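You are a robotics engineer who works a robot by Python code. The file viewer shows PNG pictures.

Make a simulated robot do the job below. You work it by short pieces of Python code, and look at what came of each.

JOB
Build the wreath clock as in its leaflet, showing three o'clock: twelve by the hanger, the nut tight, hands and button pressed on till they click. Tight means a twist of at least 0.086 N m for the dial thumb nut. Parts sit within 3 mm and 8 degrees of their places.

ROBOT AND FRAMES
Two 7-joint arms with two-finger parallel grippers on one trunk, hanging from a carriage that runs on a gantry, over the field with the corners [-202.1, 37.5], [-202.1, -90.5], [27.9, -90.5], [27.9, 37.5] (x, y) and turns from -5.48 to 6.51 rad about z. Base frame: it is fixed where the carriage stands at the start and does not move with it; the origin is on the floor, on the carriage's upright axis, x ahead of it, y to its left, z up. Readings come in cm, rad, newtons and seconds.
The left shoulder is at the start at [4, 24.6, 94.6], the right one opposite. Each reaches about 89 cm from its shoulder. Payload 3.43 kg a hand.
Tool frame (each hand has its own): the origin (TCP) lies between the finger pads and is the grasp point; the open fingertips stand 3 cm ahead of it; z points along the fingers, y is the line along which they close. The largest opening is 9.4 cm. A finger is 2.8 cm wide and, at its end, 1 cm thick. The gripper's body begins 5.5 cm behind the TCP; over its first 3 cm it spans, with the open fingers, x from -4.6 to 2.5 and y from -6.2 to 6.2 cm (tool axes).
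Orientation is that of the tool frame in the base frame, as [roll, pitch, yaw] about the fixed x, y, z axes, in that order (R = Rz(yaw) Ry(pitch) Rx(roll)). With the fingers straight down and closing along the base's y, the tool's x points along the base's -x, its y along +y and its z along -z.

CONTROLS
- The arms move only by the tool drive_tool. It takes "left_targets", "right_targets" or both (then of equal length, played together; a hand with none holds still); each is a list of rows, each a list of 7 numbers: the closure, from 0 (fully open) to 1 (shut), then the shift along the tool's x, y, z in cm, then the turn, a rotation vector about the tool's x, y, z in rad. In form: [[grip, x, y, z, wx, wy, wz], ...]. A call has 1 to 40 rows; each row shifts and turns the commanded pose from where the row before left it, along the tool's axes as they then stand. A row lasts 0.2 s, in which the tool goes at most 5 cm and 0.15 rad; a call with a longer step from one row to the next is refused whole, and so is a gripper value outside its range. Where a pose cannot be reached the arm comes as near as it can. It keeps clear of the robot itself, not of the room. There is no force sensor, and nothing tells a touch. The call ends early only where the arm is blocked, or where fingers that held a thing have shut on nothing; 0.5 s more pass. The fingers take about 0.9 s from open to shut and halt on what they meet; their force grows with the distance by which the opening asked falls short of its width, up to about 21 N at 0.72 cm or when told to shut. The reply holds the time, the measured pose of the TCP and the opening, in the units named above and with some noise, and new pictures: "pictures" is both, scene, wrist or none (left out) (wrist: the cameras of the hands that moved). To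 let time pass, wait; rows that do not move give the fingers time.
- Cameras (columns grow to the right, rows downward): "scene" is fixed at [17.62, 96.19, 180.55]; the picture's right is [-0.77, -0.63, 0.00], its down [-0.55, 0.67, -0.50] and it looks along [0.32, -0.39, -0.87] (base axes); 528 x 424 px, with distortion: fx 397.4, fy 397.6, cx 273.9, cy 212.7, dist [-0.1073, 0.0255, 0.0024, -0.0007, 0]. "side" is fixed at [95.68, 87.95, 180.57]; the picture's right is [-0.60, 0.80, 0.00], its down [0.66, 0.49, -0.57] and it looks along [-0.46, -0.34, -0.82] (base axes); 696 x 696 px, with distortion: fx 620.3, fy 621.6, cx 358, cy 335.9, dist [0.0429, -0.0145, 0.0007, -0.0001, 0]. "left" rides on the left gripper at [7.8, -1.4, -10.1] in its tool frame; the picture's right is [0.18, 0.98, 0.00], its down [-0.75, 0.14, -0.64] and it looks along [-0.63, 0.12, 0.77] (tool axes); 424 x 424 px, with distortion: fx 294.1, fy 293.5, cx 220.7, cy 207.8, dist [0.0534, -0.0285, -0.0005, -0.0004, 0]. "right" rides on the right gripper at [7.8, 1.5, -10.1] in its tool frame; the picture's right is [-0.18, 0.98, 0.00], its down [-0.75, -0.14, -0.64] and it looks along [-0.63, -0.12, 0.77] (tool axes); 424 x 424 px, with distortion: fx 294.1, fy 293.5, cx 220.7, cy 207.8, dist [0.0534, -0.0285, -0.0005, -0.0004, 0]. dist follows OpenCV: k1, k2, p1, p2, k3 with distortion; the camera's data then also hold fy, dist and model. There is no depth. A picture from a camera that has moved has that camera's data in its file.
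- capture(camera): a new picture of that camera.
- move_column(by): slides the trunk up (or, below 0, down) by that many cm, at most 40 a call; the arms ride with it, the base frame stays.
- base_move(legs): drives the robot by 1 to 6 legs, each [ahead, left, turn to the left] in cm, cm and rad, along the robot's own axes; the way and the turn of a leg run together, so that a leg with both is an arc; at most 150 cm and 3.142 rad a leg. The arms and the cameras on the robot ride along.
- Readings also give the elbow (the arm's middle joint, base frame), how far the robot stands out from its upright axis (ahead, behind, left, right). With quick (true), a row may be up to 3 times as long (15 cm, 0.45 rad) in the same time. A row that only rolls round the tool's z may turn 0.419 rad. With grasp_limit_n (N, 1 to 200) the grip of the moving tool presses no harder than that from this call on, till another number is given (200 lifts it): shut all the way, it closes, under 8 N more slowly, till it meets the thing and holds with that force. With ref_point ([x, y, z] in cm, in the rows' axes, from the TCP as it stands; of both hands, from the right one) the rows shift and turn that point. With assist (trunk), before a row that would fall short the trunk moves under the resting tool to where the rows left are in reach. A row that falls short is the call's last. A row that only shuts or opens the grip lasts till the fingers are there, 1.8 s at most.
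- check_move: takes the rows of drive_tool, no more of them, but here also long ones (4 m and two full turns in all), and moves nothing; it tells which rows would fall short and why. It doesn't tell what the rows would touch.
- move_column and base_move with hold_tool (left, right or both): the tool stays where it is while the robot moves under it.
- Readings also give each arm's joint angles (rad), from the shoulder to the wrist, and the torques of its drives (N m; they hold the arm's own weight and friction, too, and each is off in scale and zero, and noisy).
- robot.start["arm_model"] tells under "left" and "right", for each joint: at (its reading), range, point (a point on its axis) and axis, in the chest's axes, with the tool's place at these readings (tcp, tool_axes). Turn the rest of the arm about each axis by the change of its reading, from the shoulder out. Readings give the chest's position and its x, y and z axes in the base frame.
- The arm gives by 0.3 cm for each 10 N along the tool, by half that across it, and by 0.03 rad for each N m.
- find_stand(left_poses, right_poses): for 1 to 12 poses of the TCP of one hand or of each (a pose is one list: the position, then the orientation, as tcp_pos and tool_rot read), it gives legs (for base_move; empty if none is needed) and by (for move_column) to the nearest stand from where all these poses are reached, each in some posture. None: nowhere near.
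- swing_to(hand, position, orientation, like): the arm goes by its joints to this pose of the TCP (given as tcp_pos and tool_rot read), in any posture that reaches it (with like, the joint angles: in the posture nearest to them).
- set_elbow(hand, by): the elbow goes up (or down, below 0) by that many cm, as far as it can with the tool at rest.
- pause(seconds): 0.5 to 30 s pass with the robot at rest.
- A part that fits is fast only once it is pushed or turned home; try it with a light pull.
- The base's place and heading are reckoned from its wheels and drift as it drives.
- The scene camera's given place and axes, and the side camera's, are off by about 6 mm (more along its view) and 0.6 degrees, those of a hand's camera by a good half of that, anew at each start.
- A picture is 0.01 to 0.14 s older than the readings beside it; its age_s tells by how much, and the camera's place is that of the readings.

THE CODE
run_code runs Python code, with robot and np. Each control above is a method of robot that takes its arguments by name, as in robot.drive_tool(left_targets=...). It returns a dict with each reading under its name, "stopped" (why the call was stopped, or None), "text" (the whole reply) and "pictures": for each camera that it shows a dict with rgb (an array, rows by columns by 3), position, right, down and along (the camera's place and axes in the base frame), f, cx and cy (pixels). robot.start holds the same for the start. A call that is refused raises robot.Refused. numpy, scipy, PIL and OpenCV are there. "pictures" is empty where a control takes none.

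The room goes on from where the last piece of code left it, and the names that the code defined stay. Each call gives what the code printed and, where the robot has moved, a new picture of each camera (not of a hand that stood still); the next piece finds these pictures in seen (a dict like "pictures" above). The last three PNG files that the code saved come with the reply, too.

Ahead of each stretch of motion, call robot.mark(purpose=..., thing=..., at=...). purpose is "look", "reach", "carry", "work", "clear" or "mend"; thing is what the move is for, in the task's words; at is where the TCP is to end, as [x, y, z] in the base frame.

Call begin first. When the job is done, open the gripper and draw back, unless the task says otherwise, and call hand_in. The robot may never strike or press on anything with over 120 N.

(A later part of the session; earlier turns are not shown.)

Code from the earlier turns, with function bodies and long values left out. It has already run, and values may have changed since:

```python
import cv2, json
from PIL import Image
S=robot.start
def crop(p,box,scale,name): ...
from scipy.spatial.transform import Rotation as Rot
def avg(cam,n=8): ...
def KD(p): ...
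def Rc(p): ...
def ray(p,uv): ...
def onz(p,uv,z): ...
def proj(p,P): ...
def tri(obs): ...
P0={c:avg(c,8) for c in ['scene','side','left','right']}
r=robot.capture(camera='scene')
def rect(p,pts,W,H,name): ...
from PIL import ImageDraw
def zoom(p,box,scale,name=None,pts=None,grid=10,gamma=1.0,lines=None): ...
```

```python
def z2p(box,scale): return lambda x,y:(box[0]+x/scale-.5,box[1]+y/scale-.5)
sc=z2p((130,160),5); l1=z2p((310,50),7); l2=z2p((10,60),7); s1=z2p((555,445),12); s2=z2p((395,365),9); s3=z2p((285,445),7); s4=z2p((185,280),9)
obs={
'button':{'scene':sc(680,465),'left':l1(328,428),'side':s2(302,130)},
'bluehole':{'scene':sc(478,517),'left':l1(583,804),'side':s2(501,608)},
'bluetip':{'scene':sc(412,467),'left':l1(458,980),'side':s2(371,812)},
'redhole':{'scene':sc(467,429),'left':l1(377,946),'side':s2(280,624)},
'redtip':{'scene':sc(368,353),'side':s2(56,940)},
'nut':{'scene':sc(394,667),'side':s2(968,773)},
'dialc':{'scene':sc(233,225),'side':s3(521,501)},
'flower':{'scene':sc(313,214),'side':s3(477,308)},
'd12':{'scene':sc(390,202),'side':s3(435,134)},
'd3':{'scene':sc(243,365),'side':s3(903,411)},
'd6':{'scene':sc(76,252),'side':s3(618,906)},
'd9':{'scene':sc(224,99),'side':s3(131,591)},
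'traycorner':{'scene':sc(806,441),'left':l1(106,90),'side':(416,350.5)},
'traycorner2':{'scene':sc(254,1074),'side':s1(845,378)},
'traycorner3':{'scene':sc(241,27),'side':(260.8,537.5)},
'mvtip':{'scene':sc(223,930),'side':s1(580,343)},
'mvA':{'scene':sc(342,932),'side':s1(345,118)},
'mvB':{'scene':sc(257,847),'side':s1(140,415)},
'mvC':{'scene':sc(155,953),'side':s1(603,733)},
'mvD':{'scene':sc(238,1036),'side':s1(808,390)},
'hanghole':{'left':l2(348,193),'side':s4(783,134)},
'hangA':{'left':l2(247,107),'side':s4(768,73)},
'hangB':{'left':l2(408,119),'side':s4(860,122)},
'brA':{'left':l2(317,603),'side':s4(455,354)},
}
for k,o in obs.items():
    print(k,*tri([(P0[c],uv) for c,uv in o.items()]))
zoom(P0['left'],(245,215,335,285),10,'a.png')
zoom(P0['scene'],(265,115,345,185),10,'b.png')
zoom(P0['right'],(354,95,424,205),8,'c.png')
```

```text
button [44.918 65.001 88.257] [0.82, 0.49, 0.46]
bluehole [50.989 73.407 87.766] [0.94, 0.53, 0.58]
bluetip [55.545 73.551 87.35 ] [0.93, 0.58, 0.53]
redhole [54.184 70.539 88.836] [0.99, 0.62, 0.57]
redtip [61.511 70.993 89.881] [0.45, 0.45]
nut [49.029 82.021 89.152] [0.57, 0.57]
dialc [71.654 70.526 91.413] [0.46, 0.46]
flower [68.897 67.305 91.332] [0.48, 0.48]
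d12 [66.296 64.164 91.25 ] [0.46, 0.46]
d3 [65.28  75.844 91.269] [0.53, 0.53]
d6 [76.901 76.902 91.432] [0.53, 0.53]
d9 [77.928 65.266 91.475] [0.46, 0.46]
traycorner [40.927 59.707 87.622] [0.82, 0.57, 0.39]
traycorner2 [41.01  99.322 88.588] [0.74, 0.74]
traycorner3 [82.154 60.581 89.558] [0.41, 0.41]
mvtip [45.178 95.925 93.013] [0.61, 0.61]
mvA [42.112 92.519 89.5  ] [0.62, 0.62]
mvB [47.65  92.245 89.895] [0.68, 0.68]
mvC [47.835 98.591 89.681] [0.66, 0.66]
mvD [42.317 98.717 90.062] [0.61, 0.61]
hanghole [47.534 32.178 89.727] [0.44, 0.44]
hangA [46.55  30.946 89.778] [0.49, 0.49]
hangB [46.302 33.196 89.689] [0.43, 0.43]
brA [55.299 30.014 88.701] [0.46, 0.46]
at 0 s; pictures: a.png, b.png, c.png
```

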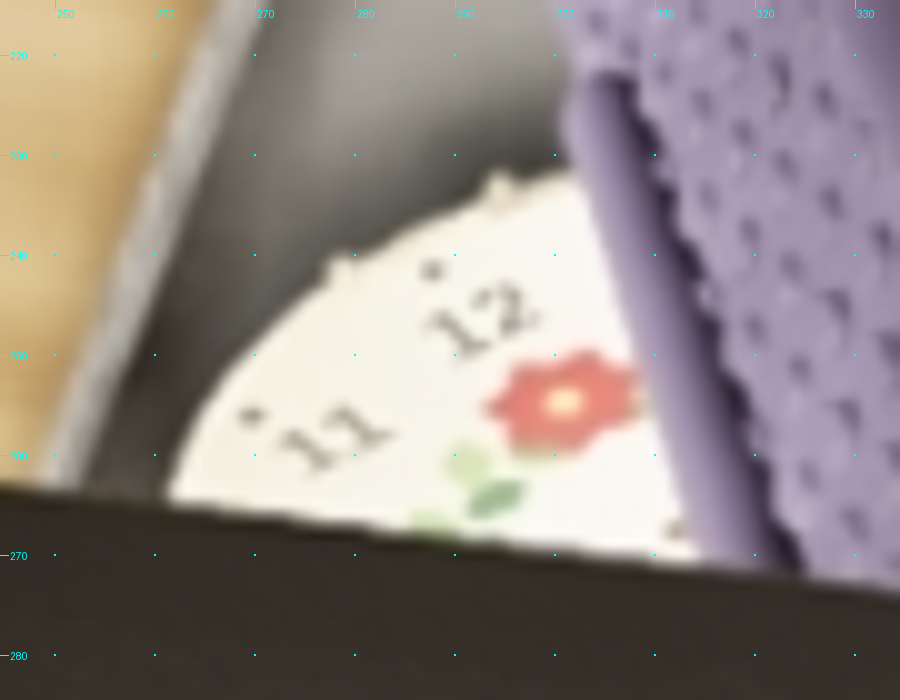

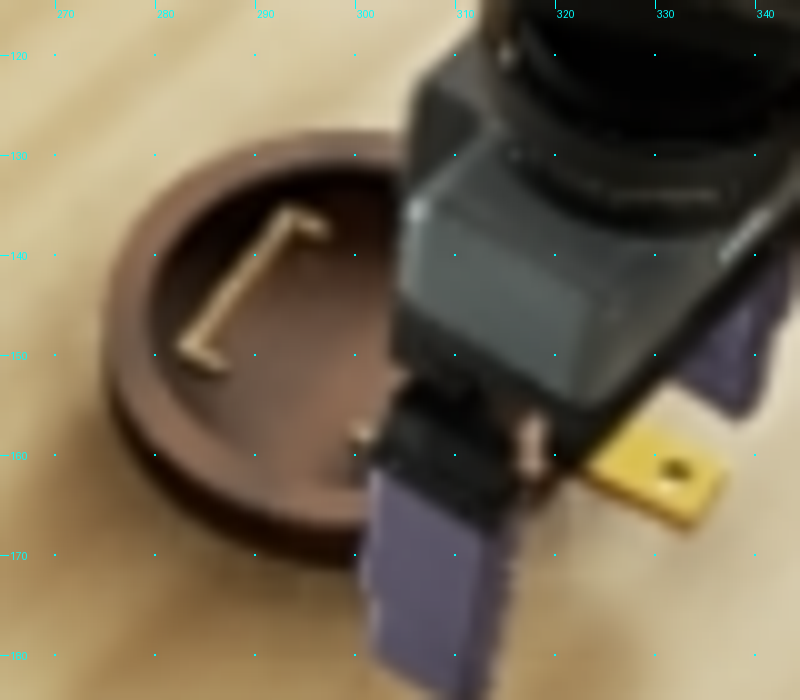

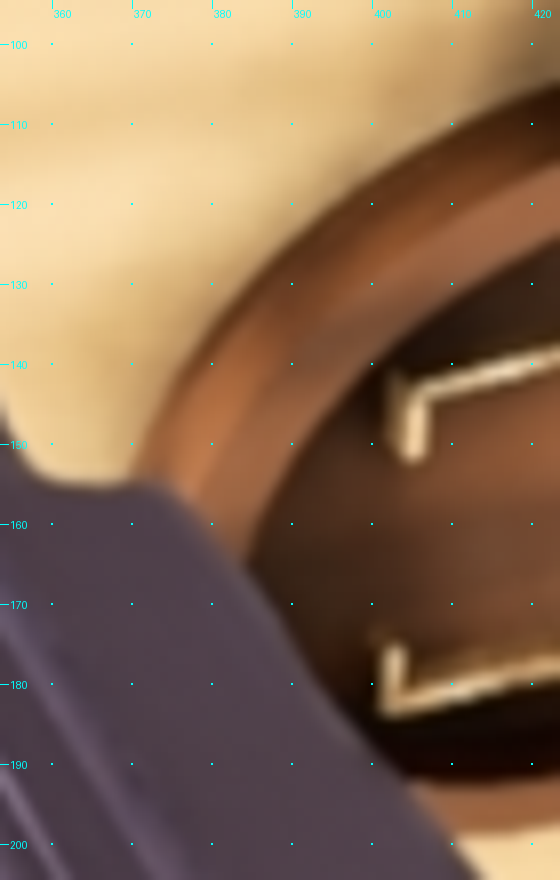

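```python
for i in range(5):
    r=robot.capture(camera='left'); p=r['pictures']['left']; print(p['position'],p['right'],p['along'])
print(r.keys())
l3=z2p((245,215),10); sc2=z2p((265,115),10); r1=z2p((354,95),8)
obs['d12']['left']=l3(432,271); obs['flower']['left']=l3(564,401)
obs['d11']={'left':l3(252,415),'scene':sc(361,139),'side':s3(262,221)}
obs['d1']={'left':l3(676,529),'scene':sc(377,272),'side':s3(630,140)}
obs['hanghole']['scene']=sc2(676,471); obs['hangA']['scene']=sc2(729,470); obs['hangB']['scene']=sc2(690,523)
obs['brA']['right']=r1(415,397)
obs['brB']={'side':s4(702,474)}
obs['brC']={'side':s4(494,735),'scene':sc2(186,346)}
obs['brD']={'side':s4(243,603),'scene':sc2(292,214),'right':r1(391,706)}
from scipy.optimize import least_squares
PIC={c:dict(P0[c],cam=c) for c in P0}
CAMS=['scene','side','left','right']
def corr(p,x):
    R=Rc(p); R2=R@Rot.from_rotvec(x[3:6]).as_matrix()
    q=dict(p); q['position']=np.array(p['position'])+R@x[:3]; q['right'],q['down'],q['along']=R2.T; return q
def fproj(p,R,o,X):
    Q=(X-o)@R; x=Q[...,0]/Q[...,2]; y=Q[...,1]/Q[...,2]; k1,k2,p1,p2,k3=p['dist']; r2=x*x+y*y
    s=1+k1*r2+k2*r2*r2
    return np.stack([p['f']*(x*s+2*p1*x*y+p2*(r2+2*x*x))+p['cx'],p['fy']*(y*s+p1*(r2+2*y*y)+2*p2*x*y)+p['cy']],-1)
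CAL={c:np.zeros(6) for c in CAMS}
def BA(obs,cons=None,verbose=True):
    names=[k for k,o in obs.items() if len(o)>=2]
    X0=np.array([tri([(corr(PIC[c],CAL[PIC[c]['cam']]),uv) for c,uv in obs[k].items()])[0] for k in names])
    by={}
    for i,k in enumerate(names):
        for c,uv in obs[k].items(): by.setdefault(c,[]).append((i,uv))
    Rs={c:Rc(PIC[c]) for c in by}
    def f(x,det=False):
        X=x[24:].reshape(-1,3); res=[]; D={}
        for c,l in by.items():
            p=PIC[c]; j=CAMS.index(p['cam']); xx=x[6*j:6*j+6]
            R=Rs[c]@Rot.from_rotvec(xx[3:]).as_matrix(); o=p['position']+Rs[c]@xx[:3]
            e=fproj(p,R,o,X[[i for i,_ in l]])-np.array([uv for _,uv in l])
            D[c]={names[i]:np.round(ee,1).tolist() for (i,_),ee in zip(l,e)}
            res.append(e.ravel()/(0.4 if j<2 else 0.6))
        for j in range(4):
            s=1 if j<2 else .55
            res.append(x[6*j:6*j+6]/(s*np.array([.4,.4,.7,.007,.007,.007])))
        if cons: res.append(np.array(cons(dict(zip(names,X)))))
        return D if det else np.concatenate(res)
    s=least_squares(f,np.r_[np.concatenate([CAL[c] for c in CAMS]),X0.ravel()],loss='soft_l1',f_scale=2,x_scale='jac')
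    cov=np.linalg.inv(s.jac.T@s.jac); sd=np.sqrt(np.diag(cov))
    for j,c in enumerate(CAMS):
        CAL[c]=s.x[6*j:6*j+6]; print(c,CAL[c][:3],np.degrees(CAL[c][3:]),'sd',sd[6*j:6*j+3],np.degrees(sd[6*j+3:6*j+6]))
    PT=dict(zip(names,s.x[24:].reshape(-1,3))); D=f(s.x,True)
    if verbose:
        for i,k in enumerate(names): print(k,np.round(PT[k],2),'sd',np.round(sd[24+3*i:27+3*i],2),{c:D[c][k] for c in obs[k] if np.abs(D[c][k]).max()>0.7})
    return PT
def cons(X):
    d=['dialc','flower','d12','d3','d6','d9','d1','d11']
    r=[(X[k][2]-X['dialc'][2])/.03 for k in d[1:]]
    r+=[(X[k][2]-X['traycorner'][2])/.1 for k in ['traycorner2','traycorner3']]
    r+=[(X[k][2]-X['mvA'][2])/.03 for k in ['mvB','mvC','mvD']]
    r+=[(X[k][2]-X['brA'][2])/.03 for k in ['brB','brC','brD'] if k in X]
    r+=[(X[k][2]-X['hangA'][2])/.03 for k in ['hangB','hanghole']]
    return r
PT=BA(obs,cons)
```

```text
[ 34.32  47.04 121.24] [-0.183  0.983  0.001] [ 0.631  0.118 -0.767]
[ 34.32  47.04 121.24] [-0.183  0.983  0.001] [ 0.631  0.118 -0.767]
[ 34.32  47.04 121.24] [-0.183  0.983  0.001] [ 0.631  0.118 -0.767]
[ 34.32  47.04 121.24] [-0.183  0.983  0.001] [ 0.631  0.118 -0.767]
[ 34.32  47.04 121.24] [-0.183  0.983  0.001] [ 0.631  0.118 -0.767]
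dict_keys(['stopped', 'text', 'taken', 'pictures'])
scene [0.293 0.267 0.983] [-0.287  0.338 -0.263] sd [0.349 0.346 0.519] [0.19  0.198 0.18 ]
side [ 0.011  0.246 -0.173] [-0.365  0.104 -0.132] sd [0.314 0.361 0.523] [0.215 0.169 0.201]
left [ 0.083  0.003 -0.38 ] [ 0.064 -0.108  0.041] sd [0.191 0.179 0.328] [0.187 0.193 0.169]
right [-0.058  0.13   0.137] [-0.1   -0.081  0.069] sd [0.208 0.193 0.356] [0.205 0.209 0.215]
button [44.66 65.22 87.27] sd [0.26 0.25 0.35] {}
bluehole [50.76 73.64 86.94] sd [0.27 0.27 0.35] {}
bluetip [55.36 73.8  86.49] sd [0.27 0.28 0.35] {}
redhole [53.98 70.76 87.99] sd [0.27 0.26 0.34] {}
redtip [61.17 70.81 87.46] sd [0.28 0.27 0.37] {}
nut [48.5  82.03 86.99] sd [0.27 0.3  0.37] {}
dialc [71.49 70.29 88.78] sd [0.31 0.27 0.33] {}
flower [68.67 67.   88.78] sd [0.3  0.26 0.33] {}
d12 [66.03 63.83 88.78] sd [0.29 0.25 0.33] {}
d3 [64.98 75.71 88.78] sd [0.29 0.28 0.33] {}
d6 [76.85 76.78 88.78] sd [0.32 0.3  0.33] {}
d9 [77.92 64.88 88.78] sd [0.33 0.26 0.33] {}
traycorner [40.59 59.85 86.43] sd [0.26 0.24 0.35] {'side': [-0.9, -0.4]}
traycorner2 [40.36 99.56 86.47] sd [0.29 0.38 0.36] {}
traycorner3 [82.26 60.03 86.47] sd [0.35 0.27 0.36] {}
mvtip [44.62 96.14 91.07] sd [0.28 0.36 0.35] {}
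mvA [41.57 92.68 87.73] sd [0.28 0.35 0.35] {}
mvB [47.09 92.39 87.73] sd [0.28 0.34 0.35] {}
mvC [47.33 98.85 87.72] sd [0.29 0.37 0.35] {}
mvD [41.62 99.02 87.74] sd [0.29 0.38 0.35] {'scene': [0.3, 0.9]}
hanghole [47.72 31.91 88.48] sd [0.27 0.23 0.38] {}
hangA [46.69 30.66 88.48] sd [0.27 0.23 0.38] {}
hangB [46.44 32.98 88.47] sd [0.27 0.23 0.38] {}
brA [55.62 29.8  87.63] sd [0.29 0.23 0.36] {}
d11 [69.97 62.   88.78] sd [0.3  0.25 0.33] {}
d1 [63.62 67.33 88.79] sd [0.29 0.26 0.33] {'left': [2.1, -33.2]}
brC [61.84 36.74 87.62] sd [0.3  0.23 0.37] {}
brD [62.55 30.7  87.63] sd [0.31 0.24 0.37] {}
at 0 s; pictures: none, as the robot has not moved
```

```python
del obs['d1']['left']
obs['tablecorner']={'scene':(186,389.3),'side':s1(997,335)}
obs['tablecorner2']={'scene':(389.5,146.5),'side':(236.3,232.5)}
PT=BA(obs,cons,False)
print(PT['tablecorner'],PT['tablecorner2'])
def C(k): return corr(PIC[k],CAL[PIC[k]['cam']])
def ortho(p,x0,x1,y0,y1,z,s,name=None,gamma=1,grid=1,pts=None,circ=None):
    # picture: right = +y, down = +x (as hand cam at start)
    ys=y0+(np.arange(int((y1-y0)*s))+.5)/s; xs=x0+(np.arange(int((x1-x0)*s))+.5)/s
    Y,X=np.meshgrid(ys,xs); P=np.stack([X,Y,np.full_like(X,z)],-1)
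    uv=fproj(p,Rc(p),p['position'],P).astype(np.float32)
    a=p['rgb']
    if gamma!=1: a=(255*(a/255.)**gamma).astype(np.uint8)
    im=Image.fromarray(cv2.remap(a,uv[...,0],uv[...,1],cv2.INTER_CUBIC)); d=ImageDraw.Draw(im)
    if grid:
        for y in np.arange(np.ceil(y0),y1,grid):
            d.text(((y-y0)*s,0),'%g'%y,fill=(0,255,255))
            for x in np.arange(np.ceil(x0),x1,grid): d.rectangle([(y-y0)*s-1,(x-x0)*s-1,(y-y0)*s,(x-x0)*s],fill=(0,255,255))
        for x in np.arange(np.ceil(x0),x1,grid): d.text((0,(x-x0)*s),'%g'%x,fill=(0,255,255))
    for q in (pts if pts is not None else []):
        u,v=(q[1]-y0)*s,(q[0]-x0)*s; d.line([(u-5,v),(u+5,v)],fill=(255,0,255)); d.line([(u,v-5),(u,v+5)],fill=(255,0,255))
    for q in circ or []:
        u,v,r=(q[1]-y0)*s,(q[0]-x0)*s,q[2]*s; d.ellipse([u-r,v-r,u+r,v+r],outline=(0,255,0))
    if name: im.save(name)
    return im
def cat(ims,name):
    W=sum(i.width for i in ims);H=max(i.height for i in ims);o=Image.new('RGB',(W,H));x=0
    for i in ims: o.paste(i,(x,0));x+=i.width
    o.save(name)
cat([ortho(C(c),44,69,23,43,88.6,28,gamma=.7) for c in ['side','scene','left']],'a.png')
cat([ortho(C(c),60,84,58,82,88.78,28) for c in ['side','scene']],'b.png')
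ortho(C('side'),30,110,10,110,85.6,10,'c.png',grid=5)
```

```text
scene [0.226 0.318 1.021] [-0.268  0.374 -0.315] sd [0.334 0.348 0.521] [0.19  0.193 0.178]
side [ 0.05   0.2   -0.167] [-0.392  0.087 -0.17 ] sd [0.312 0.349 0.524] [0.209 0.168 0.2  ]
left [ 0.062  0.012 -0.376] [ 0.069 -0.089  0.087] sd [0.189 0.179 0.327] [0.187 0.191 0.17 ]
right [-0.061  0.126  0.142] [-0.099 -0.082  0.065] sd [0.208 0.193 0.356] [0.205 0.209 0.214]
[ 37.527 101.11   84.839] [38.504 13.728 85.849]
at 0 s; pictures: a.png, b.png, c.png
```

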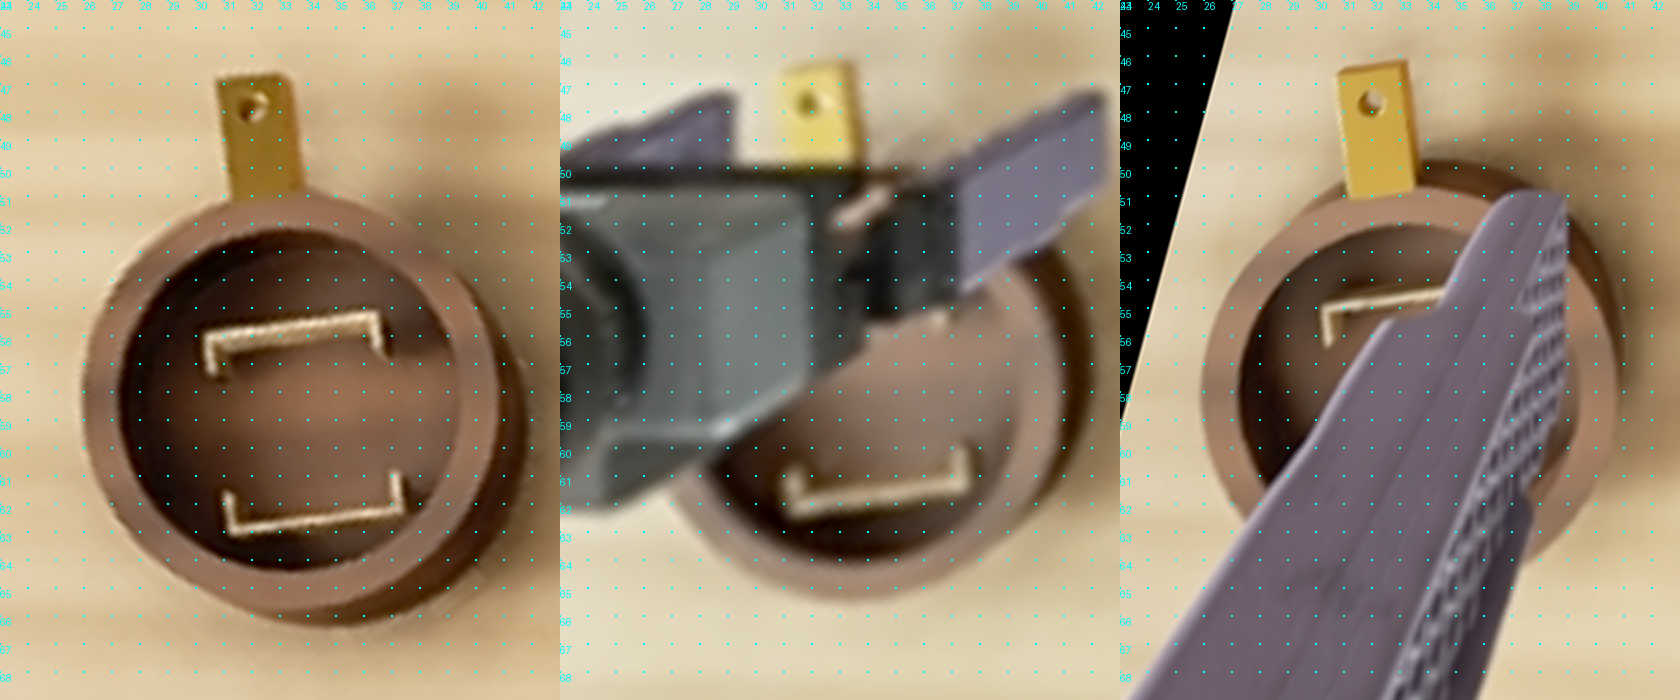

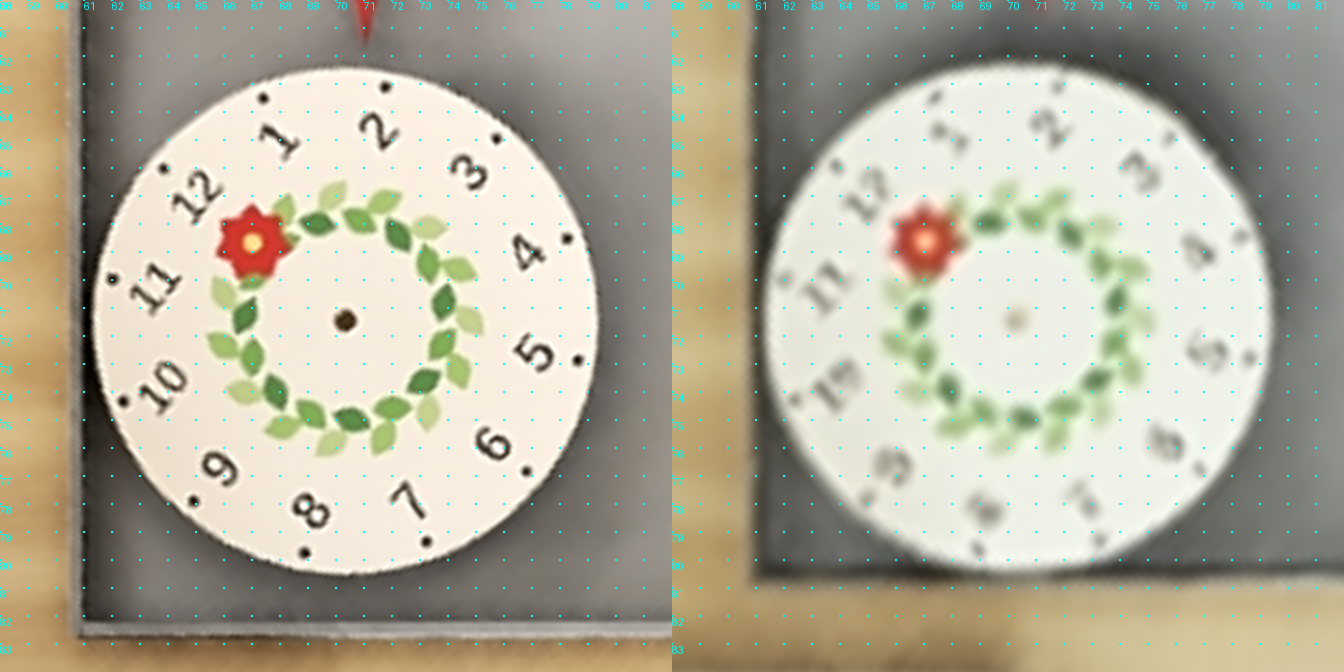

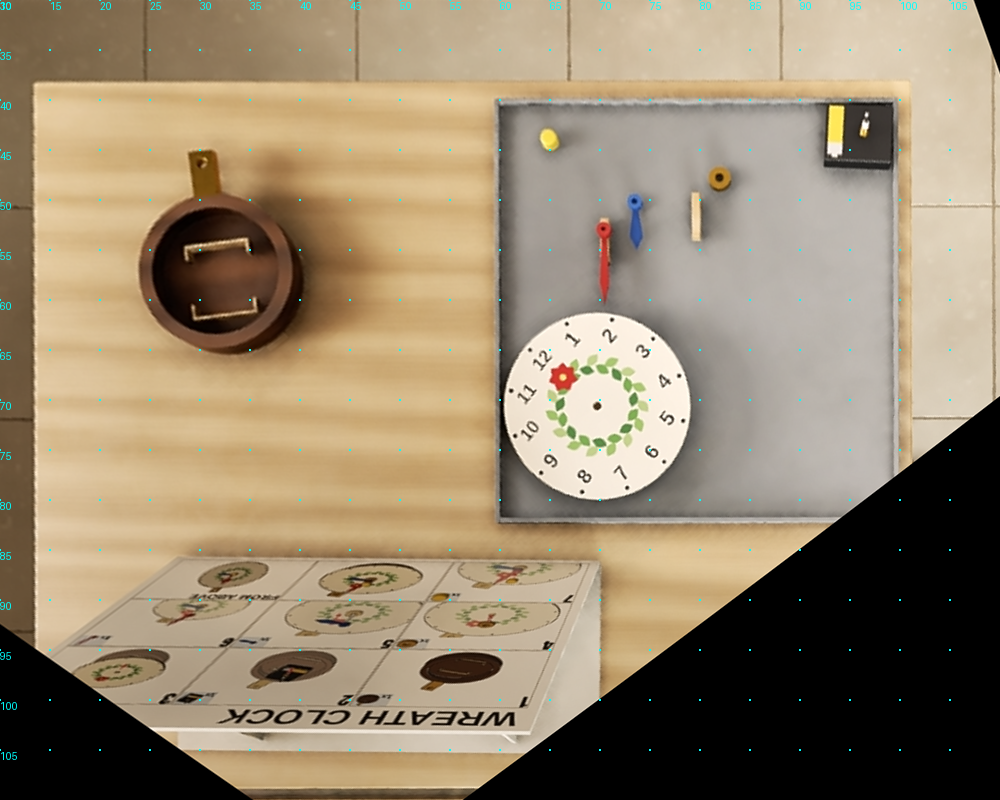

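```python
def pose(r,h='left'): return np.array(r[h+'_tcp_pos'],float),Rot.from_euler('xyz',r[h+'_tool_rot']).as_matrix()
def boxl(p,T,lo,hi):
    t,R=T; c=np.array([[x,y,z] for x in (lo[0],hi[0]) for y in (lo[1],hi[1]) for z in (lo[2],hi[2])]); uv=proj(p,t+c@R.T)
    return [[uv[i],uv[j]] for i in range(8) for j in range(i) if bin(i^j).count('1')==1]
T=pose(S)
cat([zoom(C('side'),(300,130,420,280),6,gamma=.6,grid=0),zoom(C('side'),(300,130,420,280),6,gamma=.6,lines=boxl(C('side'),T,(-4.6,-6.2,-8.5),(2.5,6.2,-5.5))+boxl(C('side'),T,(-1.4,4.7,0),(1.4,5.7,3))+boxl(C('side'),T,(-1.4,-5.7,0),(1.4,-4.7,3)))],'a.png')
cat([zoom(C('scene'),(285,50,395,200),6,gamma=.6,grid=0),zoom(C('scene'),(285,50,395,200),6,gamma=.6,lines=boxl(C('scene'),T,(-4.6,-6.2,-8.5),(2.5,6.2,-5.5))+boxl(C('scene'),T,(-1.4,4.7,0),(1.4,5.7,3))+boxl(C('scene'),T,(-1.4,-5.7,0),(1.4,-4.7,3)))],'b.png')
zoom(C('left'),(0,0,424,424),2.5,'c.png',gamma=.7,grid=50,lines=boxl(C('left'),T,(-4.6,-6.2,-6),(2.5,6.2,-5.5))+boxl(C('left'),T,(-1.4,4.7,0),(1.4,5.7,3))+boxl(C('left'),T,(-1.4,-5.7,0),(1.4,-4.7,3)))
```

```text
at 0 s; pictures: a.png, b.png, c.png
```

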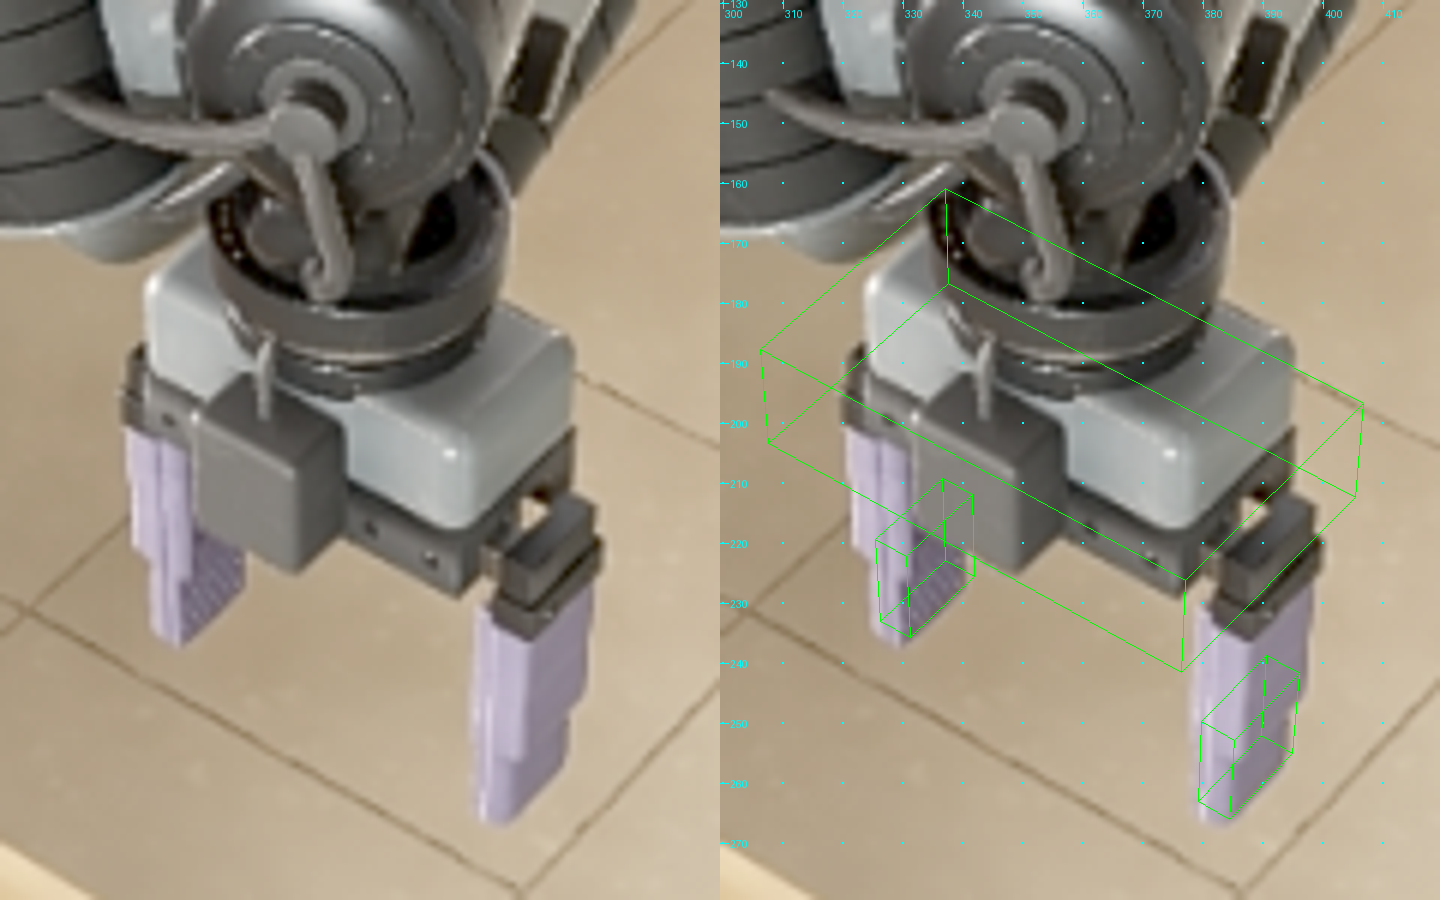

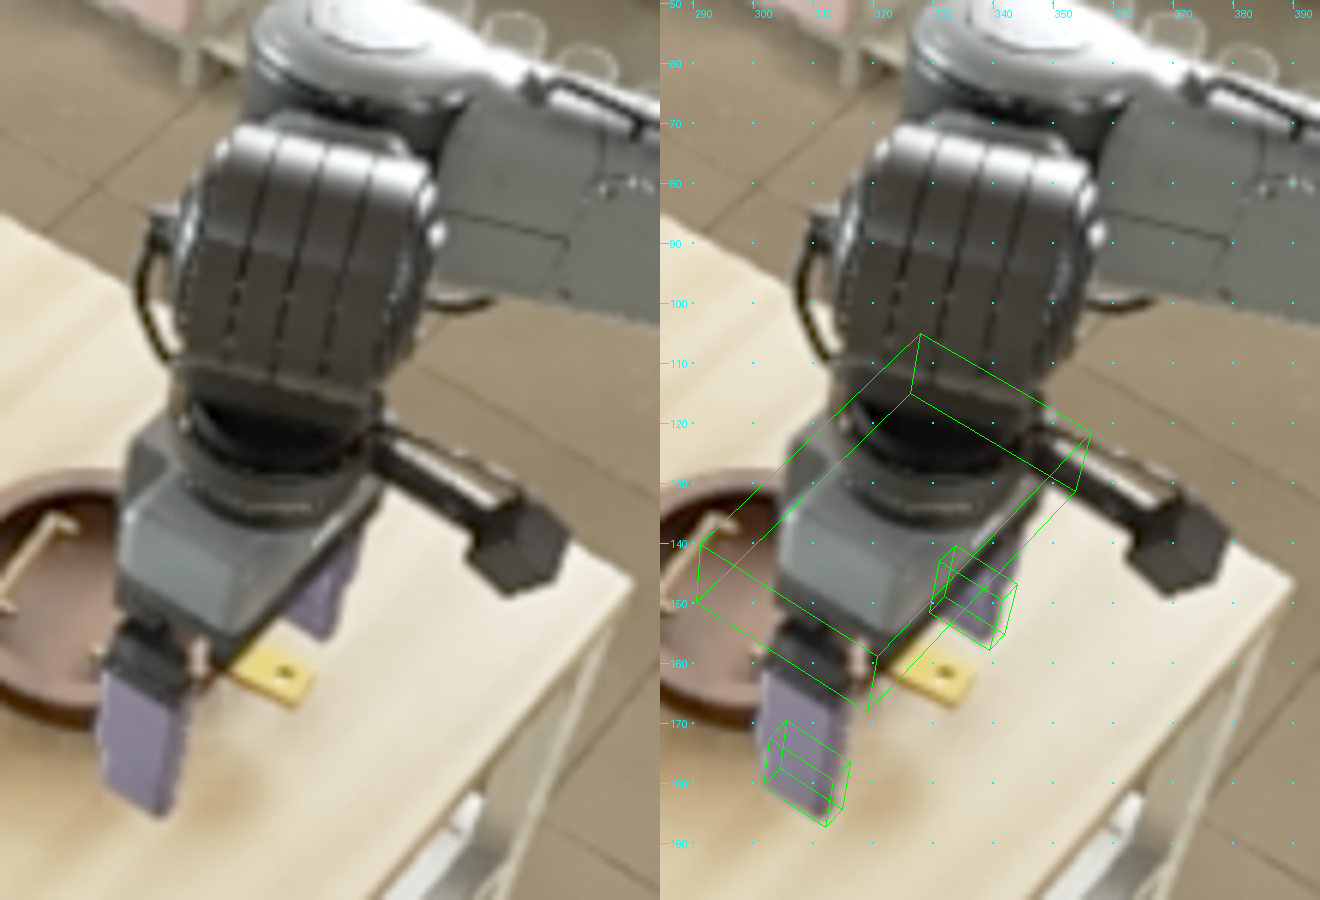

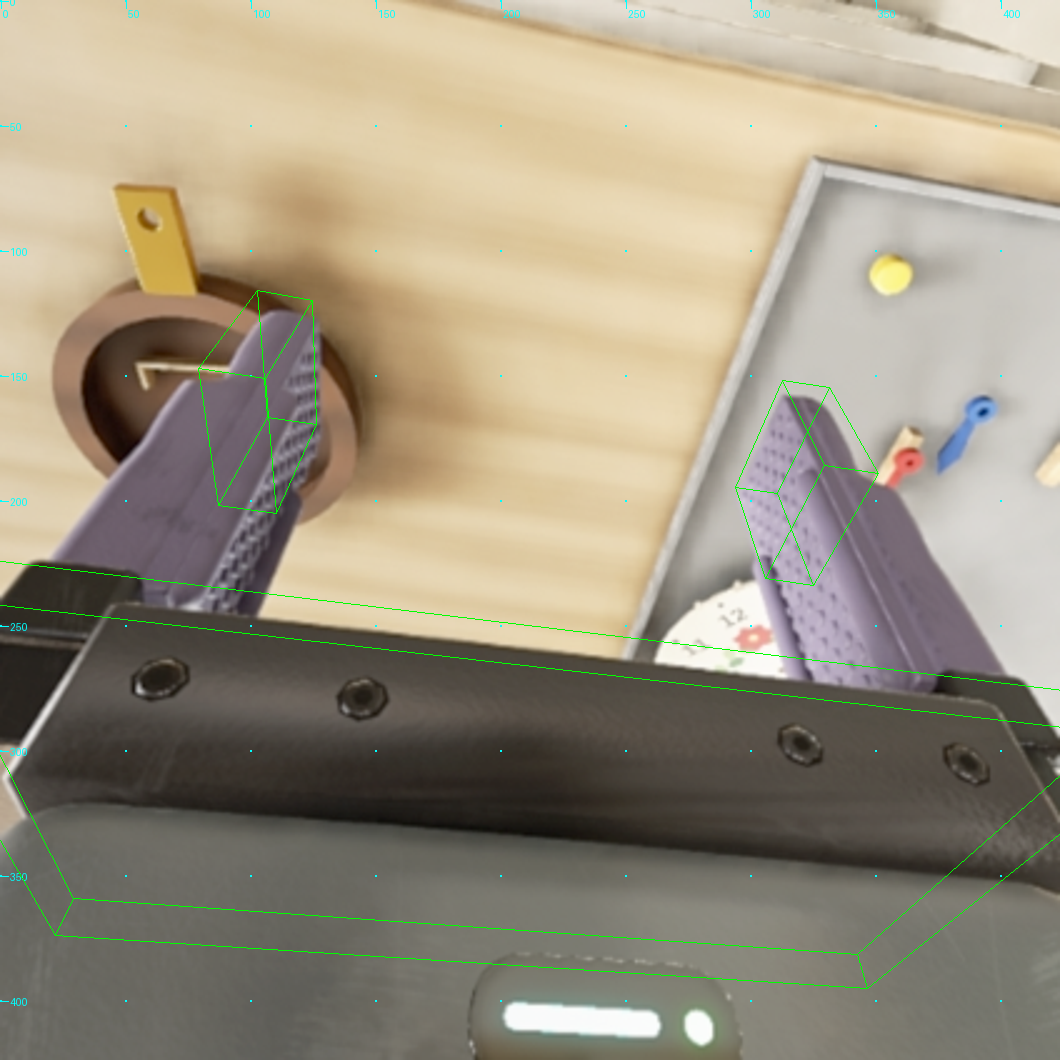

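```python
AM=S['arm_model']
def fk(q,h='left',allp=False):
    m=AM[h]; R=np.eye(3); t=np.zeros(3); pts=[];axs=[]
    for i in range(7):
        a=np.array(m['axis'][i]); a=a/np.linalg.norm(a); p=np.array(m['point'][i])
        pts.append(R@p+t); axs.append(R@a)
        Ri=cv2.Rodrigues(a*(q[i]-m['at'][i]))[0]
        t=R@(p-Ri@p)+t; R=R@Ri
    U,_,Vt=np.linalg.svd(np.array(m['tool_axes']).T)
    out=(R@np.array(m['tcp'])+t,R@U@Vt)
    return out+(np.array(pts),np.array(axs)) if allp else out
def ik(T,q0,h='left',it=60,center=0.05):
    q=np.array(q0,float); rg=np.array(AM[h]['range']); mid=rg.mean(1); half=(rg[:,1]-rg[:,0])/2
    for k in range(it):
        t,R,P,A=fk(q,h,True)
        e=np.r_[(T[0]-t)/30,cv2.Rodrigues(T[1]@R.T)[0].ravel()]
        J=np.vstack([np.cross(A,t-P).T/30,A.T])
        Jp=J.T@np.linalg.inv(J@J.T+1e-3*np.eye(6))
        dq=Jp@e+(np.eye(7)-Jp@J)@(-center*8*((q-mid)/half)**5)*(k<it-8)
        dq*=min(1,.4/max(1e-9,np.abs(dq).max()))
        q=np.clip(q+dq,rg[:,0],rg[:,1])
    return q,np.linalg.norm(e),np.min(np.minimum(q-rg[:,0],rg[:,1]-q))
def u(b): return np.array([np.cos(np.radians(b)),np.sin(np.radians(b)),0])
def down(b):  # fingers down, tool x (camera side) toward bearing b
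    x=u(b); z=np.array([0,0,-1.]); return np.array([x,np.cross(z,x),z]).T
def flat(beta,th):  # hand comes from bearing beta, pitched down th, tool y down
    th=np.radians(th); z=-u(beta)*np.cos(th)+np.array([0,0,-np.sin(th)]); y=np.array([0,0,-np.cos(th)])+u(beta)*np.sin(th)
    return np.array([np.cross(y,z),y,z]).T
# rail corners
t,R=pose(S)
for uv in [(42,241),(398,283),(2,311)]:
    o,d=ray(C('left'),uv); o=R.T@(o-t); d=R.T@d; print(o+d*(2.3-o[0])/d[0])
CC=np.array([57.9,33.15,0]); DC=np.array([71.5,70.3,0]); Z=np.array([0,0,1.])
LP={'mv':(np.array([44.4,95.7,89.8]),down(88)),'mvp':(CC+Z*90.5,down(187)),'dial':(DC+u(203)*10+Z*89.3,flat(203,15)),'dialup':(DC+u(203)*10+Z*95,flat(203,0)),'dialp':(CC+u(160)*10+Z*93,flat(160,0)),'dialp2':(CC+u(160)*13+Z*89.3,flat(160,16)),
'nut':(np.array([48.5,82,89]),down(180)),'nutp':(CC+Z*92,down(180)),'hour':(np.array([50.8,73.6,89]),down(180)),'hourp':(CC+Z*93,down(277)),'min':(np.array([54,70.8,90]),down(0)),'minp':(CC+Z*93,down(187))}
for bx,by,bz,hd in [(0,30,95,0),(0,37,105,0),(0,37,115,0),(0,37,125,0),(5,37,115,0),(-5,37,110,0),(8,25,115,20),(10,20,115,30),(5,30,120,10)]:
    Rb=Rot.from_euler('z',hd,degrees=True).as_matrix(); print('stand',bx,by,bz,hd); q=np.array(AM['left']['at'])
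    for k,(t,R) in LP.items():
        q,e,m=ik((Rb.T@(t-[bx,by,bz]),Rb.T@R),q); P=fk(q,'left',True)[2]
        print('  %-7s'%k,np.round(q,2),'e %.3f m %.2f'%(e,m),'elbow',np.round(Rb@P[3]+[bx,by,bz]),'j5',np.round(Rb@P[4]+[bx,by,bz]))
```

```text
m 0.00 elbow [  7.  95. 118.] j5 [25. 84. 99.]
  minp    [ 2.97  2.57  2.57  2.51 -1.47  0.24  3.  ] e 2.373 m 0.00 elbow [ 1. 79. 86.] j5 [19. 58. 94.]
stand 0 37 125 0
  mv      [1.7  0.18 2.04 1.37 1.11 0.22 1.54] e 0.000 m 0.36 elbow [ 37.  70. 128.] j5 [ 43.  96. 116.]
  mvp     [ 2.45 -0.4   2.57  1.76  0.36  0.78  3.  ] e 1.650 m 0.00 elbow [ 26.  50. 148.] j5 [ 47.  65. 136.]
  dial    [ 2.97  2.57  2.57  1.77  0.86 -0.66  1.75] e 0.815 m 0.00 elbow [ 1. 79. 96.] j5 [24. 64. 85.]
  dialup  [ 2.97  2.57  2.57  1.79  0.92 -0.4   1.7 ] e 0.768 m 0.00 elbow [ 1. 79. 96.] j5 [24. 64. 86.]
  dialp   [ 2.97  2.57  2.23  1.97  0.57 -0.22  1.66] e 0.607 m 0.00 elbow [ 1. 78. 95.] j5 [16. 55. 88.]
  dialp2  [ 2.97  2.57  2.21  2.05  0.6  -0.52  1.63] e 0.528 m 0.00 elbow [ 1. 78. 95.] j5 [16. 54. 90.]
  nut     [ 2.97  1.89  2.57  2.04 -1.47 -0.11  2.34] e 1.568 m 0.00 elbow [  4.  93. 113.] j5 [25. 79. 98.]
  nutp    [ 2.97  2.57  2.38  2.26 -1.47 -0.16  3.  ] e 2.267 m 0.00 elbow [ 1. 78. 95.] j5 [19. 56. 96.]
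  hour    [ 2.97  2.15  2.57  2.17 -1.47  0.07  3.  ] e 2.009 m 0.00 elbow [  3.  89. 105.] j5 [23. 70. 97.]
  hourp   [ 2.97  2.57  2.43  2.36 -1.47 -0.58  3.  ] e 2.201 m 0.00 elbow [ 1. 78. 96.] j5 [ 19.  57. 100.]
  min     [ 2.97  1.74  2.57  2.06 -1.01  0.14  3.  ] e 2.490 m 0.00 elbow [  5.  95. 117.] j5 [ 25.  82. 101.]
  minp    [ 2.97  2.57  2.4   2.29 -1.47 -0.18  3.  ] e 2.210 m 0.00 elbow [ 1. 78. 95.] j5 [19. 56. 97.]
stand 5 37 115 0
  mv      [2.01 0.14 1.99 1.67 1.05 0.39 1.29] e 0.000 m 0.42 elbow [ 40.  69. 128.] j5 [ 42.  95. 116.]
  mvp     [ 2.68 -0.4   2.57  2.02  0.55  0.59  3.  ] e 1.431 m 0.00 elbow [ 26.  50. 142.] j5 [ 44.  67. 130.]
  dial    [ 2.97  2.57  2.57  2.09  1.09 -0.84  1.42] e 0.693 m 0.00 elbow [ 6. 79. 86.] j5 [28. 61. 84.]
  dialup  [ 2.97  2.57  2.57  2.12  1.05 -0.58  1.43] e 0.647 m 0.00 elbow [ 6. 79. 86.] j5 [28. 60. 84.]
  dialp   [ 2.97  2.57  2.15  2.29  0.71 -0.43  1.41] e 0.520 m 0.00 elbow [ 6. 78. 85.] j5 [19. 53. 86.]
  dialp2  [ 2.97  2.57  2.09  2.37  0.89 -0.72  1.26] e 0.506 m 0.00 elbow [ 5. 78. 85.] j5 [17. 52. 88.]
  nut     [ 2.97  1.51  2.57  2.29 -1.47  0.48  2.45] e 1.752 m 0.00 elbow [ 12.  96. 115.] j5 [28. 80. 98.]
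  nutp    [ 2.97  2.57  2.56  2.51 -1.47  0.13  3.  ] e 2.179 m 0.00 elbow [ 6. 79. 86.] j5 [24. 58. 95.]
  hour    [ 2.97  1.9   2.57  2.4  -1.47  0.86  3.  ] e 2.332 m 0.00 elbow [  9.  93. 102.] j5 [26. 72. 94.]
  hourp   [ 2.97  2.57  2.42  2.51 -1.47 -0.51  3.  ] e 2.255 m 0.00 elbow [ 6. 78. 86.] j5 [22. 56. 94.]
  min     [ 2.97  1.36  2.57  2.29 -0.89  0.16  3.  ] e 2.558 m 0.00 elbow [ 12.  95. 120.] j5 [ 29.  82. 101.]
  minp    [ 2.97  2.57  2.54  2.51 -1.47  0.03  3.  ] e 2.122 m 0.00 elbow [ 6. 79. 86.] j5 [24. 58. 94.]
stand -5 37 110 0
  mv      [2.05 0.21 2.08 1.29 1.1  0.62 1.59] e 0.000 m 0.36 elbow [ 29.  71. 124.] j5 [ 40.  96. 115.]
  mvp     [ 2.75 -0.36  2.57  1.67  0.3   1.14  3.  ] e 1.715 m 0.00 elbow [ 14.  51. 139.] j5 [ 38.  66. 135.]
  dial    [ 2.97  2.23  2.57  2.31 -0.48 -1.49  3.  ] e 1.648 m 0.00 elbow [-2. 87. 88.] j5 [17. 66. 85.]
  dialup  [ 2.97  1.91  2.37  2.43  0.07 -1.33  2.72] e 1.563 m 0.00 elbow [-1. 93. 96.] j5 [12. 70. 87.]
  dialp   [ 2.97  2.57  2.37  2.26  0.45 -0.68  1.55] e 0.905 m 0.00 elbow [-4. 78. 80.] j5 [14. 56. 82.]
  dialp2  [ 2.97  2.57  2.33  2.34  0.58 -1.01  1.44] e 0.890 m 0.00 elbow [-4. 78. 80.] j5 [12. 55. 83.]
  nut     [ 2.97  1.73  2.57  2.24 -1.47  0.73  2.68] e 2.304 m 0.00 elbow [  0.  95. 103.] j5 [18. 78. 89.]
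  nutp    [ 2.97  2.57  2.57  2.44 -1.47  0.55  3.  ] e 2.698 m 0.00 elbow [-4. 79. 81.] j5 [15. 59. 88.]
  hour    [ 2.97  1.96  2.57  2.3  -1.47  0.85  3.  ] e 2.543 m 0.00 elbow [-1. 92. 95.] j5 [17. 72. 87.]
  hourp   [ 2.97  2.57  2.56  2.51 -1.47 -0.35  3.  ] e 2.456 m 0.00 elbow [-4. 79. 81.] j5 [14. 58. 90.]
  min     [ 2.97  1.29  2.45  2.03 -0.82  0.85  3.  ] e 2.578 m 0.00 elbow [  3.  95. 117.] j5 [20. 90. 95.]
  minp    [ 2.97  2.57  2.57  2.51 -1.47  0.72  3.  ] e 2.824 m 0.00 elbow [-4. 79. 81.] j5 [14. 58. 90.]
stand 8 25 115 20
  mv      [1.84 0.24 2.18 0.87 1.19 0.63 1.61] e 0.000 m 0.27 elbow [ 29.  70. 122.] j5 [ 40.  96. 115.]
  mvp     [ 2.73 -0.4   2.57  2.19  0.64  0.34  3.  ] e 1.497 m 0.00 elbow [ 21.  44. 143.] j5 [ 31.  66. 128.]
  dial    [ 2.97  2.57  2.57  2.03  0.42 -0.87  1.85] e 1.014 m 0.00 elbow [-5. 65. 86.] j5 [22. 56. 82.]
  dialup  [ 2.97  2.57  2.57  2.04  0.53 -0.62  1.75] e 0.964 m 0.00 elbow [-5. 65. 86.] j5 [22. 56. 82.]
  dialp   [ 2.97  2.57  2.36  2.29  0.14 -0.41  1.78] e 0.389 m 0.00 elbow [-5. 64. 85.] j5 [19. 49. 87.]
  dialp2  [ 2.97  2.57  2.4   2.36  0.04 -0.71  1.85] e 0.286 m 0.00 elbow [-5. 64. 85.] j5 [19. 49. 89.]
  nut     [ 2.97  2.02  2.57  2.22 -1.47  0.6   2.72] e 2.496 m 0.00 elbow [-7. 77. 99.] j5 [17. 66. 89.]
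  nutp    [ 2.97  2.57  2.46  2.47 -1.47  0.17  3.  ] e 2.298 m 0.00 elbow [-5. 64. 86.] j5 [18. 50. 93.]
  hour    [ 2.97  2.22  2.57  2.2  -1.47  0.69  3.  ] e 2.634 m 0.00 elbow [-7. 73. 93.] j5 [19. 62. 87.]
  hourp   [ 2.97  2.57  2.29  2.51 -1.47 -0.5   3.  ] e 2.217 m 0.00 elbow [-5. 64. 85.] j5 [16. 47. 93.]
  min     [ 2.97  1.54  2.57  2.3  -0.85  0.31  3.  ] e 2.512 m 0.00 elbow [ -6.  82. 114.] j5 [15. 73. 98.]
  minp    [ 2.97  2.57  2.46  2.51 -1.47  0.11  3.  ] e 2.248 m 0.00 elbow [-5. 64. 86.] j5 [18. 50. 94.]
stand 10 20 115 30
  mv      [1.76 0.36 2.57 0.48 0.71 1.19 1.27] e 0.403 m 0.00 elbow [ 21.  71. 118.] j5 [ 35.  95. 114.]
  mvp     [ 2.79 -0.4   2.57  2.28  0.68  0.23  3.  ] e 1.607 m 0.00 elbow [ 19.  40. 144.] j5 [ 23.  63. 128.]
  dial    [ 2.97  2.57  2.57  2.01  0.1  -0.87  2.01] e 1.249 m 0.00 elbow [-10.  57.  86.] j5 [18. 53. 81.]
  dialup  [ 2.97  2.57  2.57  2.01  0.28 -0.62  1.87] e 1.174 m 0.00 elbow [-10.  57.  86.] j5 [18. 53. 82.]
  dialp   [ 2.97  2.57  2.46  2.26 -0.15 -0.36  1.94] e 0.450 m 0.00 elbow [-10.  56.  86.] j5 [17. 48. 87.]
  dialp2  [ 2.97  2.57  2.53  2.33 -0.36 -0.63  2.08] e 0.371 m 0.00 elbow [-10.  57.  86.] j5 [18. 49. 90.]
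  nut     [ 2.97  2.2   2.57  2.06 -1.47  0.52  2.79] e 2.748 m 0.00 elbow [-13.  66.  93.] j5 [14. 61. 84.]
  nutp    [ 2.97  2.57  2.4   2.45 -1.47  0.19  3.  ] e 2.387 m 0.00 elbow [-10.  56.  85.] j5 [16. 45. 92.]
  hour    [ 2.97  2.36  2.55  2.03 -1.47  0.6   2.99] e 2.824 m 0.00 elbow [-12.  62.  90.] j5 [15. 58. 82.]
  hourp   [ 2.97  2.57  2.22  2.51 -1.47 -0.49  3.  ] e 2.225 m 0.00 elbow [-10.  56.  85.] j5 [14. 41. 93.]
  min     [ 2.97  1.71  2.57  2.38 -0.92  0.29  3.  ] e 2.642 m 0.00 elbow [-14.  73. 108.] j5 [10. 64. 96.]
  minp    [ 2.97  2.57  2.41  2.51 -1.47  0.16  3.  ] e 2.332 m 0.00 elbow [-10.  56.  85.] j5 [15. 45. 94.]
stand 5 30 120 10
  mv      [1.79 0.2  2.06 1.2  1.14 0.39 1.5 ] e 0.000 m 0.33 elbow [ 35.  70. 126.] j5 [ 41.  96. 116.]
  mvp     [ 2.56 -0.4   2.57  2.02  0.54  0.48  3.  ] e 1.484 m 0.00 elbow [ 26.  47. 145.] j5 [ 40.  67. 130.]
  dial    [ 2.97  2.57  2.57  1.92  0.67 -0.75  1.78] e 0.816 m 0.00 elbow [-1. 71. 91.] j5 [24. 59. 84.]
  dialup  [ 2.97  2.57  2.57  1.94  0.75 -0.49  1.71] e 0.773 m 0.00 elbow [-1. 71. 91.] j5 [24. 59. 85.]
  dialp   [ 2.97  2.57  2.27  2.16  0.4  -0.3   1.68] e 0.396 m 0.00 elbow [-1. 71. 90.] j5 [19. 50. 88.]
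  dialp2  [ 2.97  2.57  2.26  2.24  0.4  -0.6   1.68] e 0.295 m 0.00 elbow [-1. 71. 90.] j5 [18. 50. 90.]
  nut     [ 2.97  1.89  2.57  2.19 -1.47  0.22  2.49] e 1.971 m 0.00 elbow [ -0.  86. 107.] j5 [21. 72. 95.]
  nutp    [ 2.97  2.57  2.43  2.39 -1.47  0.01  3.  ] e 2.236 m 0.00 elbow [-1. 71. 91.] j5 [20. 52. 95.]
  hour    [ 2.97  2.14  2.57  2.25 -1.47  0.47  3.  ] e 2.353 m 0.00 elbow [ -1.  82. 100.] j5 [22. 66. 94.]
  hourp   [ 2.97  2.57  2.37  2.51 -1.47 -0.52  3.  ] e 2.201 m 0.00 elbow [-1. 71. 90.] j5 [18. 51. 98.]
  min     [ 2.97  1.6   2.57  2.17 -0.93  0.23  3.  ] e 2.450 m 0.00 elbow [  1.  89. 117.] j5 [ 21.  78. 100.]
  minp    [ 2.97  2.57  2.46  2.43 -1.47  0.    3.  ] e 2.182 m 0.00 elbow [-1. 71. 91.] j5 [20. 53. 97.]
at 0 s; pictures: none, as the robot has not moved
```

```python
def ikf(T,q0,fix,h='left',it=25):
    q=np.array(q0,float); fr=[i for i in range(7) if i!=fix]
    for k in range(it):
        t,R,P,A=fk(q,h,True)
        e=np.r_[(T[0]-t)/30,cv2.Rodrigues(T[1]@R.T)[0].ravel()]
        if np.linalg.norm(e)<1e-4: break
        J=np.vstack([np.cross(A,t-P).T/30,A.T])[:,fr]
        dq=np.linalg.solve(J.T@J+1e-4*np.eye(6),J.T@e); dq*=min(1,.6/max(1e-9,np.abs(dq).max())); q[fr]+=dq
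    q=(q+np.pi)%(2*np.pi)-np.pi
    rg=np.array(AM[h]['range'])
    return q,np.linalg.norm(e),np.min(np.minimum(q-rg[:,0],rg[:,1]-q)[:6])
def fam(T,st,h='left',q3s=(0,.5,1,1.5,2,2.4)):
    bx,by,bz,hd=st; Rb=Rot.from_euler('z',hd,degrees=True).as_matrix(); Tl=(Rb.T@(T[0]-[bx,by,bz]),Rb.T@T[1]); out=[]; sg=1 if h=='left' else -1
    for q3 in q3s:
        best=None
        for q5,q6 in [(0,1),(-.8,1),(.8,0.3)]:
            q0=np.array([0.6+q3*.7,.4,sg*q3,1.5,sg*q5,q6,0])
            R=fk(q0,h)[1]; a=np.arctan2((R.T@Tl[1])[1,0]-(R.T@Tl[1])[0,1],(R.T@Tl[1])[0,0]+(R.T@Tl[1])[1,1]); q0[6]=-sg*a
            q,e,m=ikf(Tl,q0,2,h)
            if e<1e-3 and (best is None or m>best[1]): best=(q,m)
            if best and best[1]>0: break
        if best and best[1]>0:
            P=fk(best[0],h,True)[2]; out.append((best[0],best[1],Rb@P[3]+[bx,by,bz],Rb@P[4]+[bx,by,bz]))
    return out
def showfam(LP,st,h='left',**k):
    print('stand',st)
    for n,T in LP.items():
        print(' ',n)
        for q,m,e,j in fam(T,st,h,**k): print('     ',np.round(q,2),'m %.2f'%m,np.round(e),np.round(j))
showfam({k:LP[k] for k in ['mv','mvp','dial','dialup','dialp','dialp2','nut','hour','min']},(0,37,112,0))
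t,R=pose(S)
for uv in [(42,241),(398,283),(2,311)]:
    o,d=ray(C('left'),uv); o=R.T@(o-t); d=R.T@d; print(o+d*(2.3-o[0])/d[0])
```

```text
stand (0, 37, 112, 0)
  mv
      [-0.56  2.23  0.    1.53 -0.92  0.57  0.32] m 0.33 [ 18.  88. 128.] [ 43.  92. 115.]
      [2.03 0.15 2.   1.49 1.1  0.49 1.45] m 0.36 [ 34.  69. 125.] [ 41.  95. 116.]
      [2.35 0.33 2.4  1.6  0.42 0.7  1.08] m 0.17 [ 28.  75. 132.] [ 40.  93. 115.]
  mvp
  dial
      [ 0.2  -0.27  0.    1.9   0.62 -0.6   1.02] m 0.13 [14. 53. 81.] [40. 54. 92.]
  dialup
      [ 0.18 -0.26  0.    1.95  0.47 -0.4   1.1 ] m 0.14 [13. 53. 80.] [39. 55. 92.]
  dialp
  dialp2
  nut
      [ 1.97 -0.21  2.    1.66  1.2   0.36 -3.  ] m 0.19 [ 36.  57. 124.] [ 46.  82. 115.]
      [ 2.25 -0.04  2.4   1.74  0.69  0.55  3.06] m 0.17 [ 32.  62. 131.] [ 44.  82. 115.]
  hour
      [ 2.21 -0.25  2.4   1.75  0.84  0.5  -2.99] m 0.15 [ 32.  55. 130.] [ 47.  74. 115.]
  min
      [ 2.18 -0.29  2.4   1.63  0.91  0.54  0.29] m 0.11 [ 32.  54. 129.] [ 50.  72. 116.]
[ 2.3  -4.41 -5.69]
[ 2.3    4.489 -5.697]
[ 2.3   -4.326 -7.437]
at 0 s; pictures: none, as the robot has not moved
```

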